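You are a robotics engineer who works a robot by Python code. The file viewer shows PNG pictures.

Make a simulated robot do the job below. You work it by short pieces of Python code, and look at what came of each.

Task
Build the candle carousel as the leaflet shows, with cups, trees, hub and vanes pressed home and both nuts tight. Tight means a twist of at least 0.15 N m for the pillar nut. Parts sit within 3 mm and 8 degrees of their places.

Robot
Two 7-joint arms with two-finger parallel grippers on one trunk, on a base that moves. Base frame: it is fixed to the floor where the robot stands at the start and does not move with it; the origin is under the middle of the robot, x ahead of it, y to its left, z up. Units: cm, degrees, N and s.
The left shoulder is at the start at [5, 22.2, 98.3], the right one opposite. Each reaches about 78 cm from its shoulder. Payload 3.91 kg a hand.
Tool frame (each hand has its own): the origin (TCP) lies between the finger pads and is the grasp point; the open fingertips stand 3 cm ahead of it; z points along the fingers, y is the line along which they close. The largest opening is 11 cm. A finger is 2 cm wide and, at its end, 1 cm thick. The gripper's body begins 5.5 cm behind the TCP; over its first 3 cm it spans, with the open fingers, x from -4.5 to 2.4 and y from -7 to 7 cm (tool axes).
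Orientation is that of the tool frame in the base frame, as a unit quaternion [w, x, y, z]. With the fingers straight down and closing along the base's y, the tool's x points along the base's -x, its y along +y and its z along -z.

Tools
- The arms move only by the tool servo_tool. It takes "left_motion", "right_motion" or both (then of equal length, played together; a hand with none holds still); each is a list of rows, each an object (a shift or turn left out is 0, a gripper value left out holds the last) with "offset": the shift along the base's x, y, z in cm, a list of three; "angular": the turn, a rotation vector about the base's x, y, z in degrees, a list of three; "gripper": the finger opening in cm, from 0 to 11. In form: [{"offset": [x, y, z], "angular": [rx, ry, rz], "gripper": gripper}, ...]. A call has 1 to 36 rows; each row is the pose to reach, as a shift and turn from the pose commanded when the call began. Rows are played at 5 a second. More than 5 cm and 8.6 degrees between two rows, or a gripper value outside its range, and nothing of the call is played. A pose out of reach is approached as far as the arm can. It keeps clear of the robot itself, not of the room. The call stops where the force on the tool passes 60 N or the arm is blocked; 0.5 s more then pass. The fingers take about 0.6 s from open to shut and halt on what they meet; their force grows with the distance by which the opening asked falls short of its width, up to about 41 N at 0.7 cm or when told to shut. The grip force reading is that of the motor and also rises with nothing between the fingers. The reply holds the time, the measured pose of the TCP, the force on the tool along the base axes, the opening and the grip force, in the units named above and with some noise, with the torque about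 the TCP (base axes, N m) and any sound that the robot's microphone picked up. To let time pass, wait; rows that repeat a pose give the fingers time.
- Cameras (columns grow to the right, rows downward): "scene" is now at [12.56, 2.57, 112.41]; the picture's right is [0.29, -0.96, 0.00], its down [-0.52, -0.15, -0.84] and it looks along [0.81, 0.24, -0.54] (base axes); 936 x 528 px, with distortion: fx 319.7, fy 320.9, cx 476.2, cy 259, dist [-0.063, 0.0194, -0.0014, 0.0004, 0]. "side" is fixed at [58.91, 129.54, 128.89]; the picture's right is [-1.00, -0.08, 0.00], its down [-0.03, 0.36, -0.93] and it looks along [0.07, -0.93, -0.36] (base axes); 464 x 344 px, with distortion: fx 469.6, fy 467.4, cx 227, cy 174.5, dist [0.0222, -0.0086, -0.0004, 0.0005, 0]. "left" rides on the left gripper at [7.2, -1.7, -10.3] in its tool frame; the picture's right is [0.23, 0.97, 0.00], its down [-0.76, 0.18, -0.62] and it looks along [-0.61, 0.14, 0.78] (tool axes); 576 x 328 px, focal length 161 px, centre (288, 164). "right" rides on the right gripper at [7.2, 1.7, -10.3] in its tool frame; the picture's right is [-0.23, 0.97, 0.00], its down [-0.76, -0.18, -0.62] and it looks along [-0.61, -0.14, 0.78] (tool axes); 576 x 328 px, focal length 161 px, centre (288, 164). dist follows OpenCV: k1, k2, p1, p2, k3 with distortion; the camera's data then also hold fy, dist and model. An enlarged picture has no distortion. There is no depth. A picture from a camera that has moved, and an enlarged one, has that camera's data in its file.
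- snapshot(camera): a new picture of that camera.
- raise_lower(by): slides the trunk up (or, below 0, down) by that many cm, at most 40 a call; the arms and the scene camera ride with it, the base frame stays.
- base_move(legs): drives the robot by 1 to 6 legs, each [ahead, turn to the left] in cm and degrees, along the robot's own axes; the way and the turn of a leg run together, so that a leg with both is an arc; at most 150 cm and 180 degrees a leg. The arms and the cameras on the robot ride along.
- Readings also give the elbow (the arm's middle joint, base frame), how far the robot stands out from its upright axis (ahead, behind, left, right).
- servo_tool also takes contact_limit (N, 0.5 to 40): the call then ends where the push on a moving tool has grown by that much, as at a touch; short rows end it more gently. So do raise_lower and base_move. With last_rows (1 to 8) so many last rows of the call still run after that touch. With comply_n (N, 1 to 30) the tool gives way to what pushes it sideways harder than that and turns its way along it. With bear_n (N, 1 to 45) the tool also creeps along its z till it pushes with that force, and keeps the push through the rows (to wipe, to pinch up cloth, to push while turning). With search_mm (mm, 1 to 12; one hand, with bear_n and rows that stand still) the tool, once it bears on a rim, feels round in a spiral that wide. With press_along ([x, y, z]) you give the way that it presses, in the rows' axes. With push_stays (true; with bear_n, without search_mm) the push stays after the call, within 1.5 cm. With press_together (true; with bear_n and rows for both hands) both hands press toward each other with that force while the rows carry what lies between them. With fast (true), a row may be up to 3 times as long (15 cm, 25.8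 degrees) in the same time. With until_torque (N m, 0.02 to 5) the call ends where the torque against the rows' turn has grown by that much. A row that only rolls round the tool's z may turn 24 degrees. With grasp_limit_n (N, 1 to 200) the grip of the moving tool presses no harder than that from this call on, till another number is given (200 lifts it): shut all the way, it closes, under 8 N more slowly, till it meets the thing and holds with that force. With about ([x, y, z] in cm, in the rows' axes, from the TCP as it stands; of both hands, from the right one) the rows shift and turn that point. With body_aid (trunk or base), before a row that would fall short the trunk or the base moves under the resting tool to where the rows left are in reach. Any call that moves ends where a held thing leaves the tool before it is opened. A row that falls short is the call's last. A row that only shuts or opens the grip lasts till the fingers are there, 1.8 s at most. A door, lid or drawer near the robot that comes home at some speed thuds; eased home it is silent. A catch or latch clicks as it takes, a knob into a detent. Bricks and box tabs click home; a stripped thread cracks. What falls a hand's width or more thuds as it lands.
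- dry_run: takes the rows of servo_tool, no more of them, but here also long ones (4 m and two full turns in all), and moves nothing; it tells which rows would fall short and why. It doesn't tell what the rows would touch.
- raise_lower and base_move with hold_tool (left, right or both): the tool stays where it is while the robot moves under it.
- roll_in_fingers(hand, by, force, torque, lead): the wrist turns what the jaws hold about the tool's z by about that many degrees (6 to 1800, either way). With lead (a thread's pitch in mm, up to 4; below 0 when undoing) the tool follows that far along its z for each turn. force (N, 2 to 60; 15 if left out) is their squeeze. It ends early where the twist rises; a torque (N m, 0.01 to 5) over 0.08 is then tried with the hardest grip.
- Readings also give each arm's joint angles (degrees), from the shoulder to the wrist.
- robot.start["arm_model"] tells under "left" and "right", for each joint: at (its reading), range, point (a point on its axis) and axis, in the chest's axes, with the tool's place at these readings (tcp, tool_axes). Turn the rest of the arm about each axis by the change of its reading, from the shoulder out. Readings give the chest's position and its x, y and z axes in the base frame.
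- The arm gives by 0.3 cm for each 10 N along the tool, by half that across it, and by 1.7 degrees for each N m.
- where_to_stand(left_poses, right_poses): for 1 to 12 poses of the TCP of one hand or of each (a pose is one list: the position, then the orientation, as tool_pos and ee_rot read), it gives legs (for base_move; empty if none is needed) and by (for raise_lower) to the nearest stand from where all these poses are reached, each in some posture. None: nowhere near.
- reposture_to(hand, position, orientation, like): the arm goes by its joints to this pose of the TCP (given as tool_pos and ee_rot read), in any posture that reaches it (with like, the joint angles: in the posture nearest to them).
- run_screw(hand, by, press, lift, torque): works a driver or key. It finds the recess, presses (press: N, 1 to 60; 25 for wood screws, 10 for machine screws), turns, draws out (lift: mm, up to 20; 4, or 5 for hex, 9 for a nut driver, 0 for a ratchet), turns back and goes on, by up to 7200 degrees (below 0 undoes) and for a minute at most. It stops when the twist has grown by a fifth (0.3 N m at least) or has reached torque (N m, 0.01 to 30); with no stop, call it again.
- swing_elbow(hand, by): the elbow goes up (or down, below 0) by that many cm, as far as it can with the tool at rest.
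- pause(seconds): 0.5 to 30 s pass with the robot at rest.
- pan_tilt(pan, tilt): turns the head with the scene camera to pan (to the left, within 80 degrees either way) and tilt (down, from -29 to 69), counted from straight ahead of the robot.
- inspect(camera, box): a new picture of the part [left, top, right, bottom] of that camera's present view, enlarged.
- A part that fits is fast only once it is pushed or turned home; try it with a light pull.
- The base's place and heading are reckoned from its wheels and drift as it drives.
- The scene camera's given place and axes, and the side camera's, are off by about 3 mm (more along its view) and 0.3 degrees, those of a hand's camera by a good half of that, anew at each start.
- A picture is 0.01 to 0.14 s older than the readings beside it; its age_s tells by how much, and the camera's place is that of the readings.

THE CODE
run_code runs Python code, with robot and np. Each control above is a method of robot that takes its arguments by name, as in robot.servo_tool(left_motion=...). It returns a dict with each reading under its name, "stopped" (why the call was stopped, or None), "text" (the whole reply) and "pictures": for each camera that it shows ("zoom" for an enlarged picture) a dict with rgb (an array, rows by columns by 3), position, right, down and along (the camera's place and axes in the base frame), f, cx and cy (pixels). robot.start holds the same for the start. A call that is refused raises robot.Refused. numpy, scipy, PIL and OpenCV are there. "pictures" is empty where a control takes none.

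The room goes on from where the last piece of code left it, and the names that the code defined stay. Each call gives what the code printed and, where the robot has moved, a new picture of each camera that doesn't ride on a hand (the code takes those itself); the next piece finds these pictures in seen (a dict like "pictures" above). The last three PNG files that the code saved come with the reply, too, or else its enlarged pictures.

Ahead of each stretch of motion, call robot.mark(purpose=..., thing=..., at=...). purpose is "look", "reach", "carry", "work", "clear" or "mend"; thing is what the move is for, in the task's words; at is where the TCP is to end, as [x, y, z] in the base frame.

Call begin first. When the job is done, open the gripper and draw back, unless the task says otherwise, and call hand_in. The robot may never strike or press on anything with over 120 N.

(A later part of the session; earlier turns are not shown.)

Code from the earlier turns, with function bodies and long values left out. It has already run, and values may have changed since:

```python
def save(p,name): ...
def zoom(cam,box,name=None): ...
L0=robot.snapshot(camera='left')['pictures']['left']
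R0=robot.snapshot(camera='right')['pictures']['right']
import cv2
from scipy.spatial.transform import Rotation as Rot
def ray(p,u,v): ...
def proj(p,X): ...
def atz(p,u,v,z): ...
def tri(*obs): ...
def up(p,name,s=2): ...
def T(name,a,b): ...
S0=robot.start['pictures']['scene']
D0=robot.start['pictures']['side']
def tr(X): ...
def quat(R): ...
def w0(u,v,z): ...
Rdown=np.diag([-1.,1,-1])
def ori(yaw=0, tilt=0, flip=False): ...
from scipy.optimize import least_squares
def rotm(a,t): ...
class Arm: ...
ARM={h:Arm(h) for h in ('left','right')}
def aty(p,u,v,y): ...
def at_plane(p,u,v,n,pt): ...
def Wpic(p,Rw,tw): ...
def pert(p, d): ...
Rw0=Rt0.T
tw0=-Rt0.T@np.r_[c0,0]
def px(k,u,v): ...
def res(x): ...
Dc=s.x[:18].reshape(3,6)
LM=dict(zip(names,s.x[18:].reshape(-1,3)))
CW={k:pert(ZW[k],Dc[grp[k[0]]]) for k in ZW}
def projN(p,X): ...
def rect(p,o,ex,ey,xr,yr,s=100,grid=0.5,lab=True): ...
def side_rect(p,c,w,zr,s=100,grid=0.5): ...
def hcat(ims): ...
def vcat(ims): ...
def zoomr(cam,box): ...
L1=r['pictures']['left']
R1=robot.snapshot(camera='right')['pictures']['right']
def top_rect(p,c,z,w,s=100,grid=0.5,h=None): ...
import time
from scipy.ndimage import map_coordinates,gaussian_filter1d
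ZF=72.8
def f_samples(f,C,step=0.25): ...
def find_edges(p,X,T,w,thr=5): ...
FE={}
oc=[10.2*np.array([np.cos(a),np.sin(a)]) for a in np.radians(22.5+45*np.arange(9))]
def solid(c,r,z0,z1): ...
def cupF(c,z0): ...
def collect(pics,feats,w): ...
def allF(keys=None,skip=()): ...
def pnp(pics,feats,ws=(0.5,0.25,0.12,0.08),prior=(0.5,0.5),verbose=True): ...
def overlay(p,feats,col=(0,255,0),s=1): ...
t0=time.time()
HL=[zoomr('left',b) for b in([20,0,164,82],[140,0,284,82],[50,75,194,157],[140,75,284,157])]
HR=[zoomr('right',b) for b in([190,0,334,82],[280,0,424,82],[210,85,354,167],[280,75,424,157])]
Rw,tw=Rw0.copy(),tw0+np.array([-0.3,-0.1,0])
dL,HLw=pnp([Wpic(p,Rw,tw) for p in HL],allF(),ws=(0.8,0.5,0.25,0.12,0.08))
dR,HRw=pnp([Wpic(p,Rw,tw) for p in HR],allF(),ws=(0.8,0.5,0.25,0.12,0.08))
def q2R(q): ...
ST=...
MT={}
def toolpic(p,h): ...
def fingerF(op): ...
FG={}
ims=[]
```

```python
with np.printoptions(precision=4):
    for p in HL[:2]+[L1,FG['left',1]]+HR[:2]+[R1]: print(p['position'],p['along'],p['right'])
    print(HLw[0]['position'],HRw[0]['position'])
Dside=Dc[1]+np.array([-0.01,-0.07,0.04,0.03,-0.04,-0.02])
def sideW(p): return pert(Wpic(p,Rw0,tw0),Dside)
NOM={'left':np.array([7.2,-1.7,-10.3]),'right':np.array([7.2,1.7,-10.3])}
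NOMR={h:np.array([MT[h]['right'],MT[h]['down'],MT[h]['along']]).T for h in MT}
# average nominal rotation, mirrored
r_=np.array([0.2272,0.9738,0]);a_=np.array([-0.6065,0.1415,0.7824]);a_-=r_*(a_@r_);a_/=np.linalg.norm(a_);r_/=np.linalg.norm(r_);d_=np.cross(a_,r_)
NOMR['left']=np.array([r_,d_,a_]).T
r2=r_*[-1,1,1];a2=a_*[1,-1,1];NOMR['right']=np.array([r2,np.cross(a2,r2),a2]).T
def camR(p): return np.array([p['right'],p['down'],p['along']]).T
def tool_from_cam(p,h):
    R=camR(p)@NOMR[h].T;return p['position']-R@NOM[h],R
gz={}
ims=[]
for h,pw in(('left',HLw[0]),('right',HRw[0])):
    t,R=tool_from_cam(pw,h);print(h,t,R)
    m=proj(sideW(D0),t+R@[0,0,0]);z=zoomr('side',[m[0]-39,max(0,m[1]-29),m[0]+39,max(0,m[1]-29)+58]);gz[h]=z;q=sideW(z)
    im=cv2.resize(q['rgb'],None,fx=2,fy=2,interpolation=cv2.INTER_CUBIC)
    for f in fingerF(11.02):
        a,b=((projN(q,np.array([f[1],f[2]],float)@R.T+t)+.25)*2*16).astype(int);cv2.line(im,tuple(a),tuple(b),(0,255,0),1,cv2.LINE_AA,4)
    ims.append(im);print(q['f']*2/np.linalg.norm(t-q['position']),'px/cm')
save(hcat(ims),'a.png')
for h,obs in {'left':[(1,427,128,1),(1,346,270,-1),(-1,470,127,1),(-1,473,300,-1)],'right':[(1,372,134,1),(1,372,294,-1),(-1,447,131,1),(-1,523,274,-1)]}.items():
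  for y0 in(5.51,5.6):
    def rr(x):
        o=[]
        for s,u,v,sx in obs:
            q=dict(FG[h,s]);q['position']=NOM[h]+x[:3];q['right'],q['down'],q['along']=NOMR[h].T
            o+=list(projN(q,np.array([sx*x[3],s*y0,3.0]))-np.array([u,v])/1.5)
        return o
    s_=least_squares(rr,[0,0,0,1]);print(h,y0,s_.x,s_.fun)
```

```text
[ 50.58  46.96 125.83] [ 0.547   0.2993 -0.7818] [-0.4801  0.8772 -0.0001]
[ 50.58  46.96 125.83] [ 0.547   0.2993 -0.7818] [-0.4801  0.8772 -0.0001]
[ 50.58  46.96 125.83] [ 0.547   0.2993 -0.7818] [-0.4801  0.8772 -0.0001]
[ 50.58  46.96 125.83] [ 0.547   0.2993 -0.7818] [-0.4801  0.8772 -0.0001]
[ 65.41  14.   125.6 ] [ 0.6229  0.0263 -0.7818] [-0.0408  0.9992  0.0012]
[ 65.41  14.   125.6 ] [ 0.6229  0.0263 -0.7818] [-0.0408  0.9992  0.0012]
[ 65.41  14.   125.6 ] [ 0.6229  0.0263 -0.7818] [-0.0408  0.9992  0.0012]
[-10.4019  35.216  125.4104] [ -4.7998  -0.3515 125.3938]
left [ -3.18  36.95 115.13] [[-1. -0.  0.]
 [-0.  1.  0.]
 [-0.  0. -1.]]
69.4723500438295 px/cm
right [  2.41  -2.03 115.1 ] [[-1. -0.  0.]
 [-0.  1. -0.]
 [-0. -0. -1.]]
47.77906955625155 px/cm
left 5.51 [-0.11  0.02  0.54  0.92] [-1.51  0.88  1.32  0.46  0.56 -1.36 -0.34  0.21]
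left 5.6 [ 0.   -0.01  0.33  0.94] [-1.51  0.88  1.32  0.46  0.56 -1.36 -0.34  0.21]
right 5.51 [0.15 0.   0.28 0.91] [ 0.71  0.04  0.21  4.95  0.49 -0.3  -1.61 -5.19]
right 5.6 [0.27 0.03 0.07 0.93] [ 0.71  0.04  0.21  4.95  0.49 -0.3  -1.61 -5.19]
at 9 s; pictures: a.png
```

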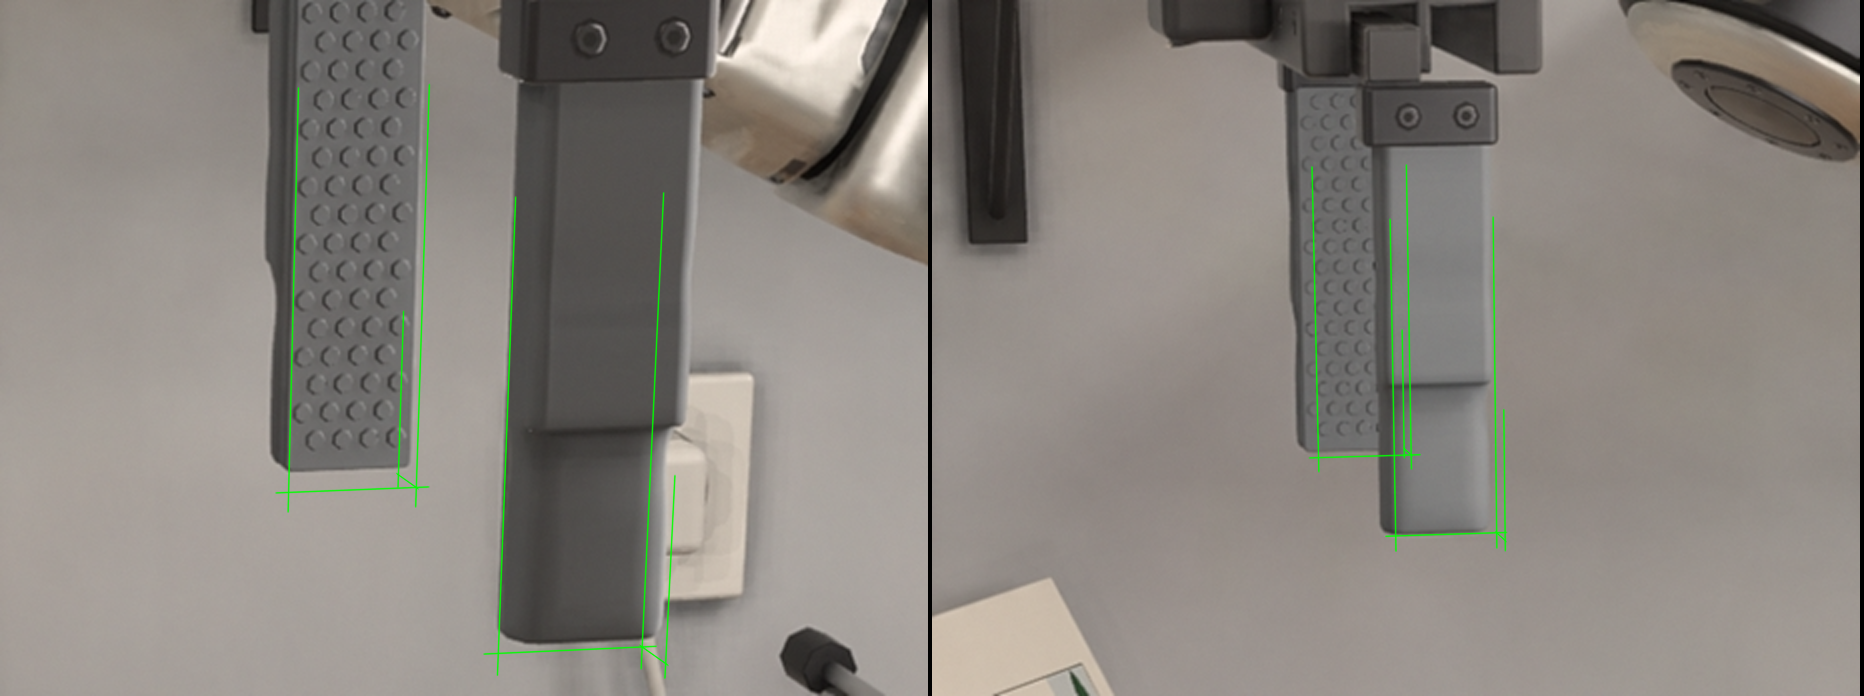

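```python
MNT={'left':np.array([7.22,-1.71,-9.97]),'right':np.array([7.47,1.73,-10.23])}
MNTR={h:NOMR[h].copy() for h in NOMR}
def tool_from_cam(p,h):
    R=camR(p)@MNTR[h].T;return p['position']-R@MNT[h],R
def cam_from_tool(p,h,t,R):
    q=dict(p);q['position']=t+R@MNT[h];q['right'],q['down'],q['along']=(R@MNTR[h]).T;return q
def Rz(a): return Rot.from_euler('z',a,degrees=True).as_matrix()
YAW=15.3
Rw=Rz(-YAW)
CMD={}
for h,pw in(('left',HLw[0]),('right',HRw[0])):
    t,R=tool_from_cam(pw,h);print(h,t,Rot.from_matrix(R@Rdown.T).as_rotvec(degrees=True));CMD[h]=[t,Rz(15.5-YAW)@Rdown,11.0]
tw=np.mean([CMD['left'][0]-Rw@[57.06,50.44,115.47],CMD['right'][0]-Rw@[72.96,14.32,115.3]],0);print(tw,CMD['left'][0]-Rw@[57.06,50.44,115.47])
def toW(p): return Rw@np.array(p)+tw
def toB(p): return Rw.T@(np.array(p)-tw)
def row_to(h,p,R,g=None):
    p0,R0_,_=CMD[h]
    d={'offset':[float(x) for x in Rw.T@(p-p0)],'angular':[float(x) for x in Rw.T@Rot.from_matrix(R@R0_.T).as_rotvec(degrees=True)]}
    if g is not None:d['gripper']=float(g)
    return d
print(toW([28.08,4.91,108.35]))
for name,h,p,R in [('bar','left',[20.22,11.84,76],ori(90)),('bar-','left',[20.22,11.84,76],ori(-90)),('cup2','left',[14.64,0.33,77],ori(0)),('nut','left',[23.5,23.9,76.2],ori(0))]:
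    p=np.array(p,float)
    r=robot.dry_run(**{h+'_motion':[row_to(h,p+[0,0,15],R),row_to(h,p,R)]});print(name,r['text'])
    r=robot.where_to_stand(**{h+'_poses':[list(toB(p))+quat(Rw.T@R)]});print(r['text'])
```

```text
left [ -3.16  36.96 115.46] [ 0.05 -0.14  0.17]
right [  2.68  -2.06 115.17] [-0.   -0.04  0.17]
[-71.49   3.37  -0.07] [-71.51   3.36  -0.01]
[-43.11   0.7  108.28]
bar left hand would fall short: row 1, 2 (row 1: joint 1, 2 at its end (1 is at the shoulder); short by 17.9 cm and 38.0 degrees; no clear posture reaches the last pose from here; it does with the base 10.0 cm ahead and 0.0 to the left; it does with the tool turned by [8.0, -29.0, 0.0] degrees about the base axes; with body_aid the robot looks for a place from which the rows are in reach)
legs: [[-7.5, 0.0], [0.0, -60.0]]
by: -10.0
bar- left hand would fall short: row 1, 2 (row 1: joint 1, 2 at its end (1 is at the shoulder); short by 18.0 cm and 38.0 degrees; no clear posture reaches the last pose from here; it does with the base 10.0 cm ahead and 0.0 to the left; it does with the tool turned by [8.0, -29.0, 0.0] degrees about the base axes; with body_aid the robot looks for a place from which the rows are in reach)
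legs: [[-7.5, 0.0], [0.0, -60.0]]
by: -10.0
cup2 left hand would fall short: row 1, 2 (row 1: joint 1, 2 at its end (1 is at the shoulder); short by 22.1 cm and 0.0 degrees; another posture of the arm reaches the last pose; with body_aid the robot looks for a place from which the rows are in reach)
legs: [[-7.5, 0.0], [0.0, -60.0]]
by: 0.0
nut left hand would fall short: row 1, 2 (row 1: joint 1, 2 at its end (1 is at the shoulder); short by 14.5 cm and 0.0 degrees; no clear posture reaches the last pose from here; it does with the base 10.0 cm ahead and 0.0 to the left; it does with the tool turned by [8.0, -29.0, 0.0] degrees about the base axes; with body_aid the robot looks for a place from which the rows are in reach)
legs: [[0.0, -63.4], [-16.77, 0.0], [0.0, 3.4]]
by: -10.0
at 9 s; pictures: scene, side
```

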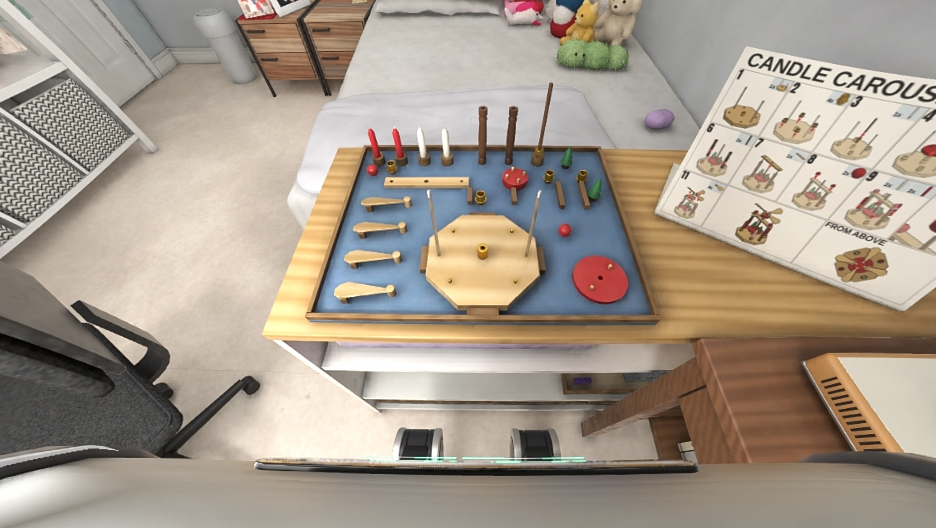

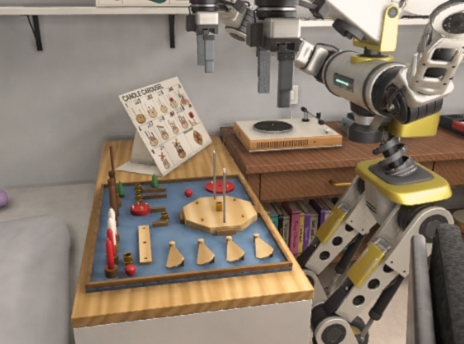

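```python
def tw_(*obs): return tri(*[(CW[k],*px(k,u,v)) for k,u,v in obs])
print('rim FR',tw_(('t3',771,128),('d2',82,234)),tw_(('s2',812,203),('d2',82,234)))
print('rim FL',atz(CW['t2'],105,170,74.0),'near',atz(CW['t1'],468,499,74.0),atz(CW['t1'],468,519,74.0))
for n,pts in {'b1':[(503,334),(531,334),(527,471),(558,471)],'b2':[(636,334),(667,334),(671,471),(702,471)],'b3':[(250,370),(277,370),(254,448),(282,448)],'b4':[(2,368),(29,368),(0,447),(27,447)]}.items():
    print(n,[atz(CW['t3'],u,v,74.0)[:2] for u,v in pts])
print(tw_(('t3',527,471),('d2',725,343)))
S0w=pert(Wpic(S0,Rw0,tw0),Dc[0]);D0w=sideW(D0)
for n,a,b in [('leaf BL',(633,245),(164,177)),('leaf TL',(669,128),(118,96)),('leaf TR',(918,151),(177,77)),('leaf BR',(849,302),(212,142))]:
    print(n,tri((S0w,*a),(D0w,*b)))
# nuts by edge fit
def fit_part(pics,mk,x0,ws=(0.3,0.15,0.08),verbose=True):
    x=np.array(x0,float)
    for p in pics: p['_f']=cv2.GaussianBlur(p['rgb'].astype(np.float32),(0,0),0.7)
    for w in ws:
        obs=[]
        for p in pics:
            S=[f_samples(f,p['position'],0.12) for f in mk(x)];X=np.vstack([s[0] for s in S]);T=np.vstack([s[1] for s in S])
            ok,m,n=find_edges(p,X,T,w);obs.append((X[ok],m[ok],n[ok]))
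        k=len(x)
        def r(d):
            dd=np.r_[d,np.zeros(3-k)]
            return np.r_[np.concatenate([((projN(p,X+dd)-m)*n).sum(1)*((X-p['position'])@p['along'])/p['f'] for p,(X,m,n) in zip(pics,obs)]),0.01*d]
        s=least_squares(r,np.zeros(k),loss='cauchy',f_scale=w/5);x=x+s.x
    if verbose:print('fit',np.round(x,3).tolist(),'n',len(s.fun)-k,'med',round(np.median(np.abs(s.fun[:-k])),3))
    return x
def nutF(c,z0=ZF): return [('cyl',c,1.17,z0+0.75,z0+1.45),('circ',[c[0],c[1],z0+0.7],1.17,'near')]
LM['nutL']=np.r_[fit_part([CW['s1'],CW['d3'],CW['t2']],nutF,[23.5,24.0]),75]
LM['nutR']=np.r_[fit_part([CW['s5'],CW['d1'],CW['t5']],nutF,[6.6,-15.3]),75]
for k in('cup1','cup2','cup3','cup4'): print(k,LM[k]);fit_part(list(CW.values())+HRw,lambda c:cupF(c,ZF),LM[k][:2],(0.15,0.08))
```

```text
rim FR (array([ 32.47, -28.06,  73.92]), [0.0, 0.0]) (array([ 32.46, -27.99,  73.95]), [0.0, 0.0])
rim FL [32.29 27.99 74.  ] near [-10.7   -0.06  74.  ] [-11.43  -0.06  74.  ]
b1 [array([ 19.84, -15.42]), array([ 19.85, -16.45]), array([ 12.83, -15.3 ]), array([ 12.84, -16.37])]
b2 [array([ 19.88, -20.31]), array([ 19.89, -21.45]), array([ 12.87, -20.27]), array([ 12.88, -21.35])]
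b3 [array([17.84, -6.  ]), array([17.84, -6.98]), array([13.87, -5.92]), array([13.88, -6.9 ])]
b4 [array([17.87,  2.98]), array([17.88,  2.  ]), array([13.85,  2.95]), array([13.86,  2.01])]
(array([ 13.06, -15.39,  73.88]), [0.08, 0.08])
leaf BL (array([ 12.68, -35.34,  71.97]), [0.14, 0.14])
leaf TL (array([ 25.66, -42.77,  98.35]), [0.0, 0.0])
leaf TR (array([  3.31, -78.53,  98.35]), [0.24, 0.24])
leaf BR (array([ -9.38, -70.99,  72.22]), [0.07, 0.07])
fit [23.562, 24.055] n 114 med 0.027
fit [6.541, -15.431] n 116 med 0.028
cup1 [24.07 19.83 75.3 ]
fit [24.059, 19.842] n 275 med 0.026
cup2 [14.64  0.33 75.3 ]
fit [14.656, 0.323] n 735 med 0.027
cup3 [ 21.22 -14.21  75.3 ]
fit [21.218, -14.222] n 445 med 0.022
cup4 [ 21.26 -21.31  75.3 ]
fit [21.264, -21.334] n 435 med 0.022
at 9 s; pictures: none, as the robot has not moved
```

```python
def rev_pts(prof,step=0.3):
    # prof: list of (z,r)
    P_=[]
    for (z0,r0),(z1,r1) in zip(prof[:-1],prof[1:]):
        n=max(2,int(np.hypot(z1-z0,r1-r0)/step)+1)
        for t in np.linspace(0,1,n):
            r=r0+t*(r1-r0);m=max(1,int(2*np.pi*r/step)) if r<.05 else max(10,int(2*np.pi*r/step));a=np.linspace(0,2*np.pi,m,endpoint=False)
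            P_.append(np.c_[r*np.cos(a),r*np.sin(a),np.full(m,z0+t*(z1-z0))])
    return np.vstack(P_)
def box_pts(lo,hi,step=0.4):
    g=[np.linspace(a,b,max(2,int((b-a)/step)+1)) for a,b in zip(lo,hi)]
    X=np.stack(np.meshgrid(*g,indexing='ij'),-1).reshape(-1,3)
    m=np.zeros(len(X),bool)
    for i in range(3): m|=(X[:,i]==g[i][0])|(X[:,i]==g[i][-1])
    return X[m]
def vane_pts():
    root=rev_pts([(0,.7),(1.8,.7),(1.8,0)]);B=[]
    for y in np.arange(0.7,9.25,0.3):
        hw=np.interp(y,[0.7,7.5,8.7,9.2],[0.45,2.05,1.5,0.6])
        for s in np.linspace(-hw,hw,9):
            for t in(-.15,.15):B.append([s*np.cos(.44),y,1.2-s*np.sin(.44)+t])
    return np.vstack([root,B])
SH={'cup':rev_pts([(0,.75),(.95,.75),(.95,1.2),(1.1,1.2),(1.1,.9),(2.5,.9),(2.5,.7)]),
'tree':rev_pts([(0,.9),(1.2,.9),(1.2,1.3),(2.6,.8),(2.6,1.05),(3.8,.55),(3.8,.75),(5.2,0)]),
'spin':rev_pts([(0,.4),(2.6,.4),(2.6,.9),(3.8,.9),(3.8,.4),(18,.4),(18,0)]),
'pil':rev_pts([(0,.9),(13,.9),(13,.3)]),'ca':rev_pts([(0,.7),(7.6,.7),(8.5,.3),(9,0)]),
'nut':rev_pts([(0,.78),(.5,.78),(.7,1.18),(1.5,1.18),(2.2,.6),(2.25,0)]),
'hub':rev_pts([(0,2.7),(1.6,2.7),(1.6,2.2),(2.4,2.2),(2.4,1.6)]),
'disc':np.vstack([rev_pts([(0,4.6),(.8,4.6),(.8,0.5)],0.45)]),'bar':box_pts([-1.3,-9,0],[1.3,9,.8]),'v':vane_pts()}
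def shape_of(k):
    for s in SH:
        if k.startswith(s):return SH[s]
SC={}
for k in['cup1','cup2','cup3','cup4','tree1','tree2','spin','pil1','pil2','ca1','ca2','ca3','ca4','nutL','nutR','hub','disc','v1','v2','v3','v4']:
    SC[k]=shape_of(k)+np.r_[LM[k][:2],ZF]
SC['bar']=SH['bar']+np.r_[LM['bM'][:2],ZF]
SC['rodL']=rev_pts([(74.8,.3),(89.6,.3),(89.6,0)])+[0,7.5,0];SC['rodR']=SC['rodL']-[0,15,0]
SC['bush']=rev_pts([(74.8,.9),(77,.9),(77,.4)]);SC['base']=rev_pts([(73,9.9),(74.8,9.9),(74.8,0)],0.7)
for n in('pFL','pFR','pNL','pNR'):SC[n]=rev_pts([(74.8,.3),(75.5,.3),(75.5,0)])+np.r_[LM[n][:2],0]
SC['stands']=np.vstack([rev_pts([(73,1.4),(74.6,1.4),(74.6,.8)])+np.r_[LM[k][:2],0] for k in('ca1','ca2','ca3','ca4')]+[rev_pts([(73,1.4),(75,1.4),(75,.5)])+np.r_[LM['spin'][:2],0]])
SC['blocks']=np.vstack([box_pts([12.8,-16.4,73],[19.9,-15.3,74]),box_pts([12.8,-21.4,73],[19.9,-20.3,74]),box_pts([13.8,-7,73],[17.9,-5.9,74]),box_pts([13.8,2,73],[17.9,3,74])])
SC['rim']=np.vstack([box_pts([-11.5,-28,73],[-10.7,28,74],.7),box_pts([31.6,-28,73],[32.4,28,74],.7),box_pts([-11.5,-28,73],[32.4,-27.2,74],.7),box_pts([-11.5,27.2,73],[32.4,28,74],.7)])
a,b,c=np.array([12.68,-35.34,72]),np.array([25.66,-42.77,98.35]),np.array([-9.38,-70.99,72])
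SC['leaflet']=np.array([a+s*(b-a)+t*(c-a) for s in np.linspace(0,1,25) for t in np.linspace(0,1,35)])
SC['table']=np.vstack([box_pts([-60,-60,74],[-15,-32.3,75],1.5),box_pts([-58,-70,75],[-19,-38,83],2.0)])
def gboxes(h,o):
    B=[];sy=-1 if h=='left' else 1
    for s in(1,-1):
        for (xw,th,z0,z1) in((0.97,1.1,0.3,3),(1.15,1.6,-4.3,.3),(1.4,1.9,-5.5,-4.3)):
            B.append(('finger',np.array([0,s*(o/2+th/2),(z0+z1)/2]),np.array([xw,th/2,(z1-z0)/2]),None))
    B.append(('body',np.array([0,0,-8.05]),np.array([2.6,6.4,2.55]),None))
    B.append(('cable',np.array([-3.5,0,-8.2]),np.array([1.05,2.8,2.1]),None))
    B.append(('wrist',np.array([0,0,-16.5]),np.array([3.5,3.5,6]),None))
    B.append(('cam',MNT[h]-1.3*MNTR[h][:,2],np.array([2.3,2.3,1.6]),MNTR[h]))
    B.append(('arm',np.array([5.2,sy*1.2,-12.6]),np.array([2,1.5,1.0]),None))
    return B
def clearance(h,p,R,o,skip=(),held=None,floor=True,extra=None):
    best=(99,'','');B=gboxes(h,o)
    items=list(SC.items())+(list(extra.items()) if extra else [])
    for k,X in items:
        if k in skip:continue
        Y=(X-p)@R
        Y=Y[(np.abs(Y[:,0]-3)<13)&(np.abs(Y[:,1])<12)&(Y[:,2]<8)&(Y[:,2]>-27)]
        if not len(Y):continue
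        for n,c,e,Rb in B:
            q=Y-c
            if Rb is not None:q=q@Rb
            d=np.abs(q)-e;dd=(np.linalg.norm(np.maximum(d,0),axis=1)+np.minimum(d.max(1),0)).min()
            if dd<best[0]:best=(round(float(dd),2),n,k)
    if floor:
        for n,c,e,Rb in B:
            Rr=R if Rb is None else R@Rb
            dd=(p+R@c)[2]-np.abs(Rr[2])@e-ZF
            if dd<best[0]:best=(round(float(dd),2),n,'floor')
    return best
CHEST=[np.array([-43.11,0.7,108.28]),0.2]
def ikW(h,p,R,q):
    Rc=Rz(CHEST[1]);return ARM[h].ik(Rc.T@(p-CHEST[0]),Rc.T@R,q)
QF={'left':np.array([85,10,70,40,90,90,0.]),'right':np.array([85,10,-70,40,-90,90,0.])}
def O(yaw,tilt): return ori(yaw,tilt,True)
def tcp(tip,R): return np.array(tip,float)-3*R[:,2]
for h,cup,peg in(('right','cup3','pFR'),('left','cup1','pFL'),('right','cup4','pNR'),('left','cup2','pNL')):
    print(h,cup,peg)
    for tilt in(12,16,20):
        s='  tilt %d pick:'%tilt
        for yaw in(-60,-30,0,30,60):
            R=O(yaw,tilt);p=tcp(np.r_[LM[cup][:2],74.3],R);q,e=ikW(h,p,R,QF[h]);s+=' %d:q4=%d%s/%.1f'%(yaw,q[3],'' if e<.1 else 'X',clearance(h,p,R,3.4,skip=(cup,))[0])
        print(s);s='     place:'
        for yaw in range(-150,181,30):
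            R=O(yaw,tilt);p=tcp(np.r_[LM[peg][:2],76.3],R);q0=QF[h].copy();q0[6]=np.clip(-yaw,-150,150)*1;q,e=ikW(h,p,R,q0)
            s+=' %d:%.1f'%(yaw,min(clearance(h,p+[0,0,dz],R,3.2,skip=(peg,'base'),floor=False)[0] for dz in(0,3,6)))
        print(s)
```

```text
right cup3 pFR
  tilt 12 pick: -60:q4=4X/0.2 -30:q4=31/0.1 0:q4=38/0.4 30:q4=36/-1.5 60:q4=19/-0.1
     place: -150:0.3 -120:0.4 -90:1.1 -60:-1.0 -30:-1.8 0:-0.9 30:-1.1 60:-0.9 90:-1.4 120:-0.3 150:2.4 180:1.6
  tilt 16 pick: -60:q4=7X/0.2 -30:q4=39/0.0 0:q4=47/0.4 30:q4=44/-0.7 60:q4=28/-0.3
     place: -150:0.4 -120:0.3 -90:1.6 -60:-0.8 -30:-2.1 0:-1.0 30:-0.9 60:-1.6 90:-1.4 120:0.3 150:2.9 180:1.8
  tilt 20 pick: -60:q4=11/0.2 -30:q4=45/0.0 0:q4=54/0.4 30:q4=51/0.4 60:q4=34/-0.4
     place: -150:0.9 -120:0.5 -90:1.4 -60:-0.4 -30:-2.1 0:-1.6 30:-1.2 60:-2.2 90:-1.4 120:0.9 150:2.9 180:2.0
left cup1 pFL
  tilt 12 pick: -60:q4=4X/0.5 -30:q4=17X/0.5 0:q4=9X/0.2 30:q4=4X/-0.0 60:q4=4X/-0.3
     place: -150:2.4 -120:-0.3 -90:-1.4 -60:-0.9 -30:-1.1 0:-0.9 30:-1.8 60:-1.0 90:1.1 120:0.0 150:-0.1 180:1.5
  tilt 16 pick: -60:q4=4X/0.4 -30:q4=19/0.5 0:q4=28/0.2 30:q4=7/-0.0 60:q4=4X/-0.3
     place: -150:2.9 -120:0.3 -90:-1.4 -60:-1.6 -30:-0.9 0:-1.0 30:-2.1 60:-0.8 90:1.4 120:-0.0 150:0.1 180:1.7
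  tilt 20 pick: -60:q4=19X/0.4 -30:q4=32/0.5 0:q4=40/0.2 30:q4=29/-0.0 60:q4=4X/-0.3
     place: -150:2.9 -120:0.9 -90:-1.4 -60:-2.2 -30:-1.3 0:-1.6 30:-2.1 60:-0.4 90:1.2 120:0.3 150:0.8 180:1.9
right cup4 pNR
  tilt 12 pick: -60:q4=17/0.1 -30:q4=37/0.9 0:q4=41/0.8 30:q4=37/0.1 60:q4=18/0.1
     place: -150:-1.8 -120:-1.0 -90:1.1 -60:2.8 -30:0.5 0:0.2 30:0.9 60:-0.3 90:-1.4 120:-0.9 150:-1.1 180:-0.9
  tilt 16 pick: -60:q4=26/0.1 -30:q4=45/0.9 0:q4=50/0.8 30:q4=45/0.1 60:q4=26/0.0
     place: -150:-2.1 -120:-0.8 -90:1.8 -60:3.0 -30:0.6 0:0.3 30:0.7 60:0.3 90:-1.4 120:-1.6 150:-0.9 180:-1.0
  tilt 20 pick: -60:q4=31/0.1 -30:q4=51/0.9 0:q4=56/0.8 30:q4=51/0.1 60:q4=31/-0.0
     place: -150:-2.1 -120:-0.4 -90:2.4 -60:3.1 -30:1.0 0:0.8 30:0.6 60:0.9 90:-1.4 120:-2.2 150:-1.2 180:-1.6
left cup2 pNL
  tilt 12 pick: -60:q4=4X/0.1 -30:q4=65X/0.1 0:q4=61X/0.1 30:q4=57X/0.3 60:q4=52X/0.5
     place: -150:-1.1 -120:-0.9 -90:-1.4 -60:-0.3 -30:0.6 0:-0.1 30:0.2 60:2.7 90:1.1 120:-1.0 150:-1.8 180:-0.9
  tilt 16 pick: -60:q4=71X/0.1 -30:q4=67X/0.1 0:q4=63X/0.1 30:q4=56X/0.3 60:q4=51X/0.6
     place: -150:-0.9 -120:-1.6 -90:-1.4 -60:0.3 -30:0.4 0:-0.0 30:0.3 60:2.9 90:1.8 120:-0.8 150:-2.1 180:-1.0
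  tilt 20 pick: -60:q4=75X/-0.0 -30:q4=70X/0.0 0:q4=65X/-0.0 30:q4=56X/0.3 60:q4=50X/0.7
     place: -150:-1.2 -120:-2.2 -90:-1.4 -60:0.9 -30:0.2 0:0.7 30:0.9 60:3.0 90:2.4 120:-0.4 150:-2.1 180:-1.6
at 9 s; pictures: none, as the robot has not moved
```

```python
# state of a hand: tip (fingertip middle, tray frame), yaw, tilt, opening
HS={h:dict(tip=CMD[h][0]+3*CMD[h][1][:,2],yaw=180.2,tilt=0.,g=11.) for h in CMD}
def st(h): s=HS[h];return np.r_[s['tip'],s['yaw'],s['tilt'],s['g']]
def pose_of(x):
    R=O(x[3],x[4]);return tcp(x[:3],R),R
def make_path(x0,wps,blend=2.5,v=4.0,w=7.8):
    # wps: dicts with tip,yaw,tilt,g and optional v (cm per row), n (rows at least)
    xs=[np.array(x0,float)];ts=[0.]
    for wp in wps:
        x=xs[-1].copy()
        if 'tip' in wp:x[:3]=wp['tip']
        if 'd' in wp:x[:3]+=wp['d']
        for i,k in((3,'yaw'),(4,'tilt'),(5,'g')):
            if k in wp:x[i]=wp[k]
        dx=x-xs[-1]
        n=max(np.linalg.norm(dx[:3])/wp.get('v',v),np.hypot(dx[3],dx[4])/w,wp.get('n',0.05))
        xs.append(x);ts.append(ts[-1]+n)
    xs=np.array(xs);T=ts[-1];N=int(np.ceil(T+blend-1e-6));ts=np.array(ts)*(N-blend)/T+blend/2
    def at(t):
        k=np.linspace(-blend/2,blend/2,21) if blend>0 else np.zeros(1)
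        return np.array([np.interp(t+k,ts,xs[:,i]).mean() for i in range(6)])
    return np.array([at(t) for t in range(1,N+1)])
def check(h,X,skip=(),held=None,x0=None,show=False,extra=None,floor=True):
    x0=st(h) if x0 is None else x0
    XX=np.vstack([x0,X]);out=[]
    for i in range(len(X)):
        b=(99,)
        for t in(0.5,1):
            x=XX[i]*(1-t)+XX[i+1]*t;p,R=pose_of(x);c=clearance(h,p,R,max(x[5],0),skip,extra=extra,floor=floor)
            if held is not None:
                Hh=held@R.T+p;lo,hi=Hh.min(0)-3,Hh.max(0)+3
                for k,Y in SC.items():
                    if k in skip:continue
                    Y=Y[((Y>lo)&(Y<hi)).all(1)]
                    if len(Y):
                        d=cKDTree(Y).query(Hh)[0].min()
                        if d<c[0]:c=(round(float(d),2),'held',k)
            if c[0]<b[0]:b=c
        out.append(b)
    print(len(X),'rows; tight:',[(i+1,)+o for i,o in enumerate(out) if o[0]<(99 if show else 1.5)])
    return out
from scipy.spatial import cKDTree
def rows_of(h,X,grip=True):
    CMD[h][0],CMD[h][1]=pose_of(st(h))
    return [row_to(h,*pose_of(x),g=round(float(np.clip(x[5],0,11)),2) if grip else None) for x in X]
def dry(h,X):
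    r=robot.dry_run(**{h+'_motion':rows_of(h,X)});print('dry:',r['text'])
RD={}
def brief(r,h):
    RD.update({k:v for k,v in r.items() if k not in('pictures','text')})
    p=toW(r[h+'_tool_pos']);R=Rw@q2R(r[h+'_ee_rot'])
    print('t',r['t'],'stopped',r['stopped'],'| tip',p+3*R[:,2],'F',Rw@np.array(r[h+'_wrist_force']),'T',Rw@np.array(r[h+'_torque']),'open',r[h+'_opening'],'grip',r[h+'_grasp_force'])
    print('  q',r[h+'_joint angles'],'elbow',toW(r[h+'_elbow']),'chest',toW(r['chest position']))
    ex=[l for l in r['text'].split('\n') if not any(l.startswith(k) for k in('t:','left_','right_','trunk travel','robot x','stands out','chest','head pan'))]
    if ex:print('  ',ex)
def setst(h,x): HS[h]=dict(tip=np.array(x[:3],float),yaw=float(x[3]),tilt=float(x[4]),g=float(x[5]))
def go(h,X,grip=True,**kw):
    r=robot.servo_tool(**{h+'_motion':rows_of(h,X,grip)},**kw);brief(r,h)
    x=X[-1].copy()
    if not grip:x[5]=HS[h]['g']
    if r['stopped'] or 'bear_n' in kw:
        p=toW(r[h+'_tool_pos']);R=Rw@q2R(r[h+'_ee_rot']);x[:3]=p+3*R[:,2]
    setst(h,x);return r
def mark(purpose,thing,x): robot.mark(purpose=purpose,thing=thing,at=[round(float(a),1) for a in toB(pose_of(x)[0])])
for yaw in(-20,-10,0,10,20):
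    for tilt in(14,18,22):
        R=O(yaw,tilt);p=tcp(np.r_[LM['cup3'][:2],74.45],R);print(yaw,tilt,clearance('right',p,R,3.4,skip=('cup3',)),clearance('right',p,R,3.4,skip=('cup3','blocks'),floor=False))
```

```text
-20 14 (0.22, 'finger', 'blocks') (1.55, 'finger', 'hub')
-20 18 (0.16, 'finger', 'blocks') (1.53, 'finger', 'hub')
-20 22 (0.09, 'finger', 'blocks') (1.52, 'finger', 'hub')
-10 14 (0.22, 'finger', 'blocks') (1.59, 'finger', 'hub')
-10 18 (0.15, 'finger', 'blocks') (1.59, 'finger', 'hub')
-10 22 (0.09, 'finger', 'blocks') (1.58, 'finger', 'hub')
0 14 (0.43, 'finger', 'blocks') (1.14, 'cam', 'spin')
0 18 (0.42, 'finger', 'blocks') (1.37, 'cam', 'spin')
0 22 (0.42, 'finger', 'blocks') (1.7, 'finger', 'hub')
10 14 (0.09, 'cam', 'spin') (0.09, 'cam', 'spin')
10 18 (0.42, 'cam', 'spin') (0.42, 'cam', 'spin')
10 22 (0.73, 'finger', 'blocks') (1.17, 'cam', 'spin')
20 14 (-0.87, 'cam', 'spin') (-0.87, 'cam', 'spin')
20 18 (-0.2, 'cam', 'spin') (-0.2, 'cam', 'spin')
20 22 (0.98, 'cam', 'spin') (0.98, 'cam', 'spin')
at 9 s; pictures: none, as the robot has not moved
```

```python
h='right'
c=LM['cup3']
X=make_path(st(h),[dict(tip=[13,-14,97],yaw=45,tilt=15,g=4.5),dict(tip=[c[0]-1.2,c[1],78.2],yaw=0,tilt=20,g=3.6)])
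check(h,X);dry(h,X)
```

```text
26 rows; tight: []
dry: right hand would fall short: row 26 (row 26: joint 7 at its end (1 is at the shoulder); short by 0.5 cm and 164.0 degrees; another posture of the arm reaches the last pose; with body_aid the robot looks for a place from which the rows are in reach)
at 9 s; pictures: scene, side
```

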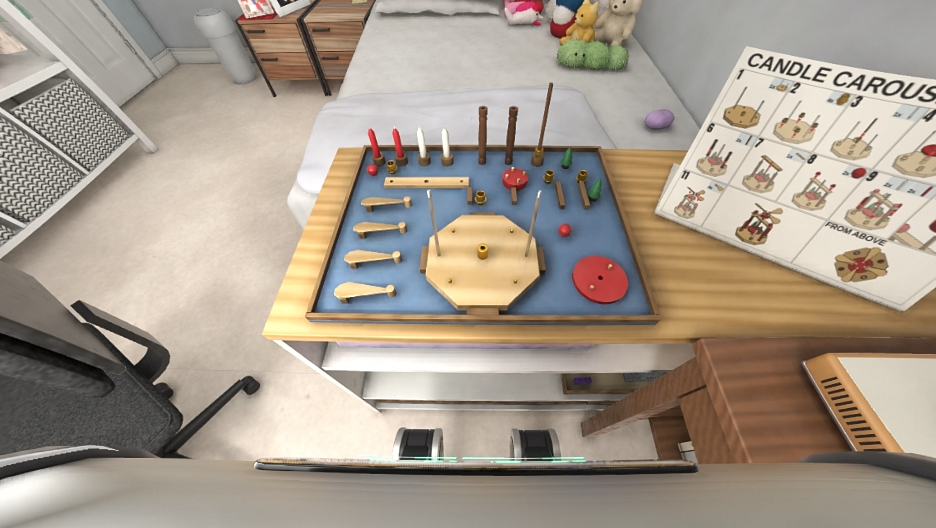

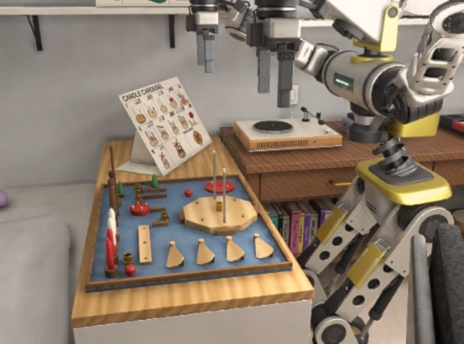

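```python
def rows_of(h,X,grip=True):
    CMD[h][0],CMD[h][1]=pose_of(st(h))
    rows=[row_to(h,*pose_of(x),g=round(float(np.clip(x[5],0,11)),2) if grip else None) for x in X]
    prev=np.zeros(3)
    for r in rows:
        a=np.array(r['angular']);n=np.linalg.norm(a)
        if n>90:
            b=a*(n-360)/n
            if np.linalg.norm(b-prev)<np.linalg.norm(a-prev):a=b
        r['angular']=[float(t) for t in a];prev=a
    return rows
dry(h,X);rw=rows_of(h,X);A=np.array([r['angular'] for r in rw]);print(np.linalg.norm(np.diff(A,axis=0),axis=1),np.linalg.norm(np.diff([r['offset'] for r in rw],axis=0),axis=1))
```

```text
dry: every row is in reach
[4.59 7.26 7.72 7.72 7.72 7.72 7.72 7.72 7.72 7.72 7.72 7.72 7.72 7.73
 7.73 7.74 7.75 7.76 7.77 7.79 7.82 7.85 7.41 4.72 1.7 ] [0.75 1.2  1.28 1.28 1.28 1.28 1.28 1.27 1.27 1.26 1.25 1.25 1.24 1.23
 1.21 1.2  1.25 1.89 2.76 3.38 3.4  3.41 3.21 2.03 0.73]
at 9 s; pictures: scene, side
```

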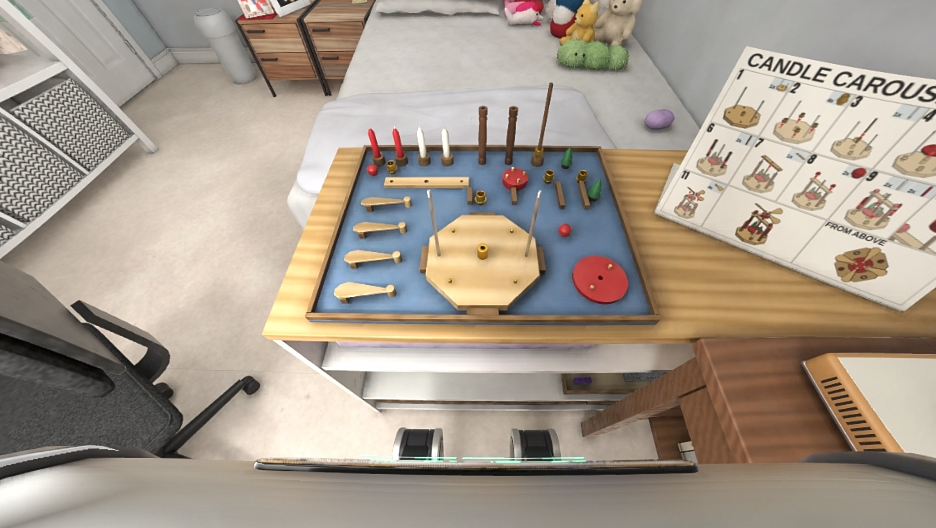

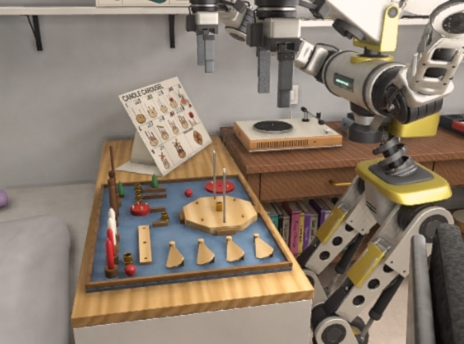

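```python
OCC=[None]
def unocc(C,X):
    if OCC[0] is None or len(X)==0:return np.ones(len(X),bool)
    h,t,R,o,ex=OCC[0];c=(C-t)@R;Y=(X-t)@R;D=Y-c;ok=np.ones(len(X),bool)
    for n,cc,e,Rb in gboxes(h,o)+ex:
        if n in('cam','arm','wrist'):continue
        e=e+0.15
        with np.errstate(divide='ignore',invalid='ignore'):
            t0=(cc-e-c)/D;t1=(cc+e-c)/D
        tn=np.minimum(t0,t1).max(1);tf=np.maximum(t0,t1).min(1)
        ok&=~((tn<tf)&(tn<0.985)&(tf>0))
    return ok
def collect(pics,feats,w):
    out=[]
    S=[f_samples(f,pics[0]['position'],0.18) for f in feats];X=np.vstack([s[0] for s in S]);T=np.vstack([s[1] for s in S])
    m=unocc(pics[0]['position'],X);X=X[m];T=T[m]
    for p in pics:
        ok,m,n=find_edges(p,X,T,w);out.append((X[ok],m[ok],n[ok]))
    return out
LK={}
def look(h,skip=(),ws=(0.4,0.2,0.1,0.06),heldbox=(),near=32,name='a.png',update=True,keys=None):
    full=robot.snapshot(camera=h)['pictures'][h]
    t,R=pose_of(st(h));o=RD.get(h+'_opening',HS[h]['g']);OCC[0]=(h,t,R,o,list(heldbox))
    q=cam_from_tool(full,h,t,R)
    feats=[f for f in allF(keys,skip) if np.linalg.norm(np.array(f[1][:2])-q['position'][:2])<near]
    X=np.vstack([f_samples(f,q['position'])[0] for f in feats]);X=X[unocc(q['position'],X)];X=X[(X-q['position'])@q['along']>2];m=projN(q,X)
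    pics=[]
    for y in(0,80,160):
        for x in(0,144,288,432):
            if ((m[:,0]>x)&(m[:,0]<x+144)&(m[:,1]>y)&(m[:,1]<y+82)).sum()>=8: pics.append(cam_from_tool(zoomr(h,[x,y,x+144,y+82]),h,t,R))
    d,pw=pnp(pics,feats,ws=ws,prior=(0.3,0.3))
    t2,R2=tool_from_cam(pw[0],h);tip=t2+3*R2[:,2]
    print('tip seen',np.round(tip,3).tolist(),'minus believed',np.round(tip-HS[h]['tip'],3).tolist(),'rot',Rot.from_matrix(R2@R.T).as_rotvec(degrees=True),'tiles',len(pics))
    LK.update(h=h,t=t2,R=R2,tip=tip,pics=pw,full=cam_from_tool(full,h,t2,R2),feats=feats,err=tip-HS[h]['tip'])
    if update:HS[h]['tip']=tip
    if name:save(overlay(LK['full'],feats,s=2)[:480],name)
    return LK
def hzoom(h,P3,w=96):
    q=LK['full'];m=projN(q,np.array(P3,float));hh=w*328/576
    x=np.clip(m[0]-w/2,0,576-w);y=np.clip(m[1]-hh/2,0,328-hh)
    return cam_from_tool(zoomr(h,[x,y,x+w,y+hh]),h,LK['t'],LK['R'])
mark('reach','cup',X[-1]);r=go(h,X)
look(h);z=hzoom(h,np.r_[c[:2],74.5]);save(overlay(z,FE['cup3'],s=2),'b.png')
```

```text
t 14.3 stopped None | tip [ 19.95 -14.22  78.06] F [ 0.47 -0.54  0.1 ] T [-0.03  0.06  0.  ] open 3.74 grip 0.1
  q [96.6, 18.7, -123.7, 63.7, -84.9, 50.5, 47.4] elbow [ -9.35 -29.17 110.19] chest [-43.3    0.76 108.09]
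   ["right joints allow a turn about the tool's z of: [130.0, -220.0]", 'stops so far: 1']
pnp [ 0.03 -0.02  0.01 -0.02 -0.12 -0.12] n 339 med 0.011
tip seen [20.076, -14.221, 78.208] minus believed [0.061, -0.016, 0.008] rot [-0.02 -0.12 -0.12] tiles 7
at 14 s; pictures: scene, side, a.png, b.png
```

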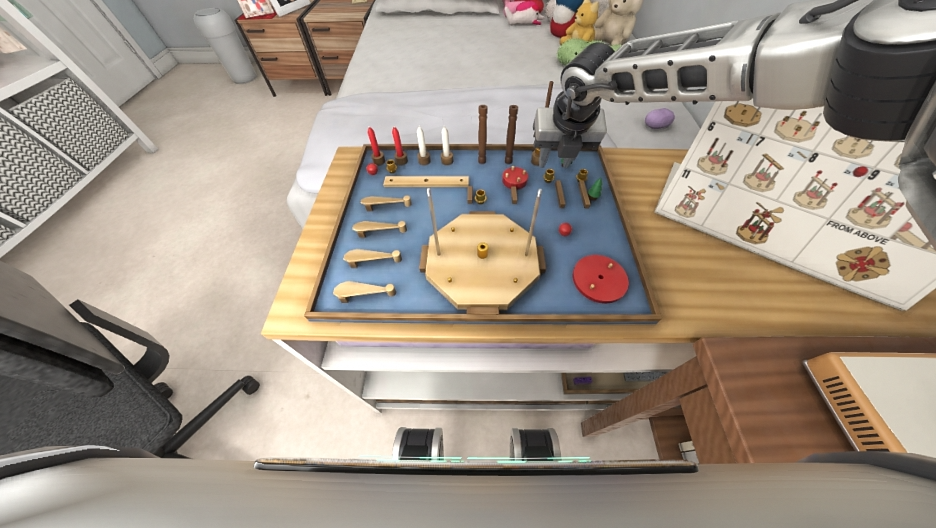

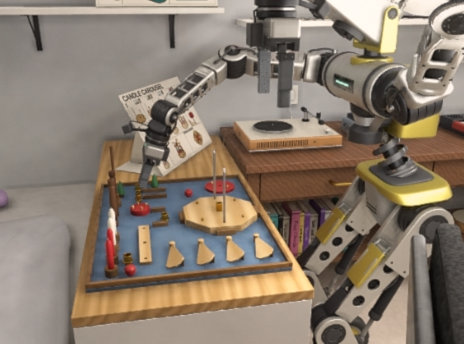

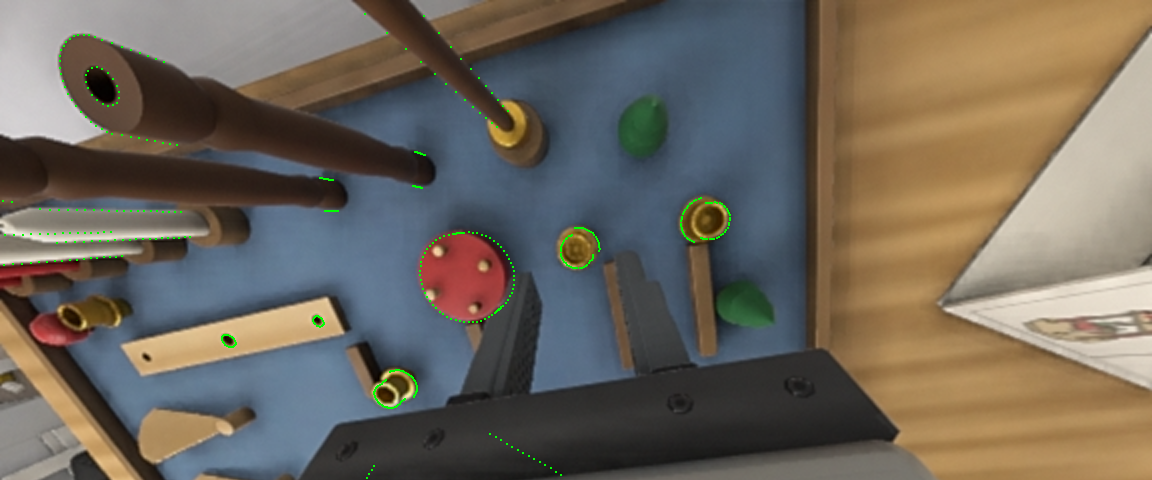

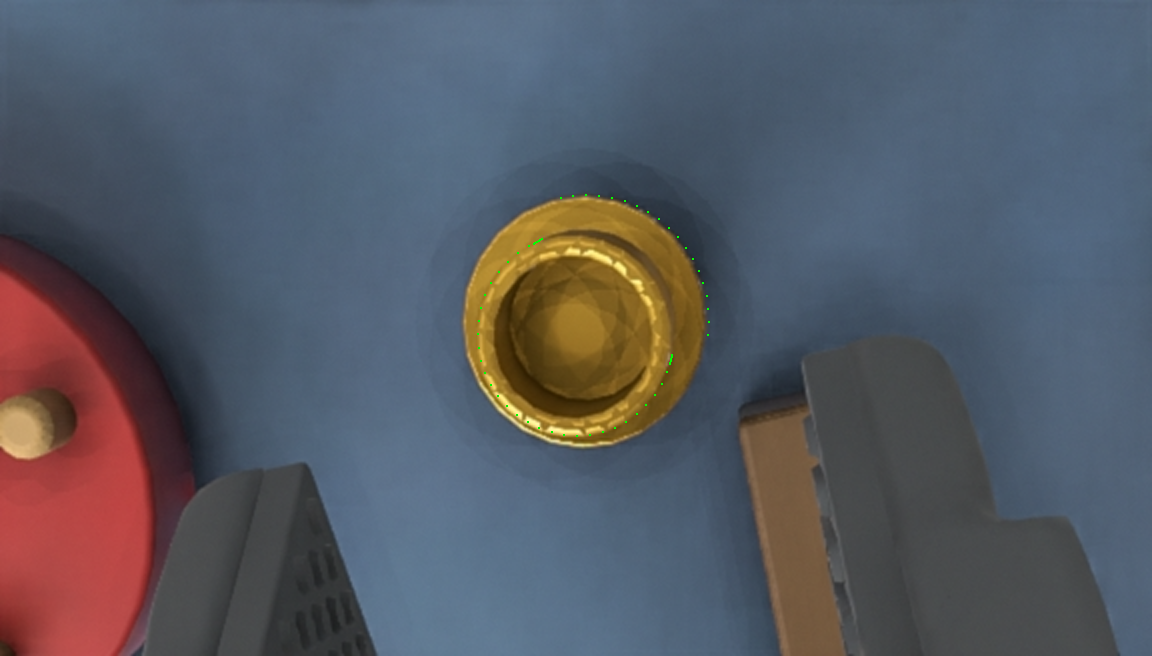

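```python
def add_grip(X,g,n=1):
    x=X[-1].copy();x[5]=g;return np.vstack([X]+[x]*n)
c=np.r_[fit_part([z],lambda c:[('circ',[c[0],c[1],73.83],1.19,'all')],LM['cup3'][:2],(0.1,0.05)),0]
X=make_path(st(h),[dict(tip=[c[0]+0.15,c[1],75.6],v=1.5),dict(tip=[c[0]+0.15,c[1],74.38],v=0.8)],blend=1.5)
check(h,X,skip=('cup3',));X=add_grip(X,0)
mark('reach','cup',X[-1]);r=go(h,X)
look(h,skip=('cup3',),name=None);z=hzoom(h,np.r_[c[:2],74.5]);save(overlay(z,FE['cup3'],s=2),'a.png')
def szoom(P3,w=78):
    m=proj(D0w,P3);hh=w*.75;x=np.clip(m[0]-w/2,0,464-w);y=np.clip(m[1]-hh/2,0,344-hh);return sideW(zoomr('side',[x,y,x+w,y+hh]))
zs=szoom(np.r_[c[:2],76]);save(overlay(zs,FE['cup3'],s=2),'b.png')
```

```text
fit [21.201, -14.173] n 60 med 0.009
5 rows; tight: [(3, 1.18, 'finger', 'blocks'), (4, 0.63, 'finger', 'blocks'), (5, 0.52, 'finger', 'blocks')]
t 16.1 stopped None | tip [ 21.28 -14.23  74.47] F [-0.89 -0.59  0.7 ] T [-0.02  0.01 -0.03] open 1.69 grip 41.0
  q [90.4, 15.3, -123.0, 54.7, -84.4, 48.1, 43.2] elbow [ -8.82 -27.58 107.25] chest [-43.3    0.76 108.09]
   ["right joints allow a turn about the tool's z of: [130.0, -210.0]", 'stops so far: 1']
pnp [-0.02  0.03  0.09 -0.04 -0.06  0.09] n 189 med 0.012
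tip seen [21.346, -14.161, 74.468] minus believed [-0.004, 0.011, 0.088] rot [-0.04 -0.06  0.09] tiles 6
at 16 s; pictures: scene, side, a.png, b.png
```

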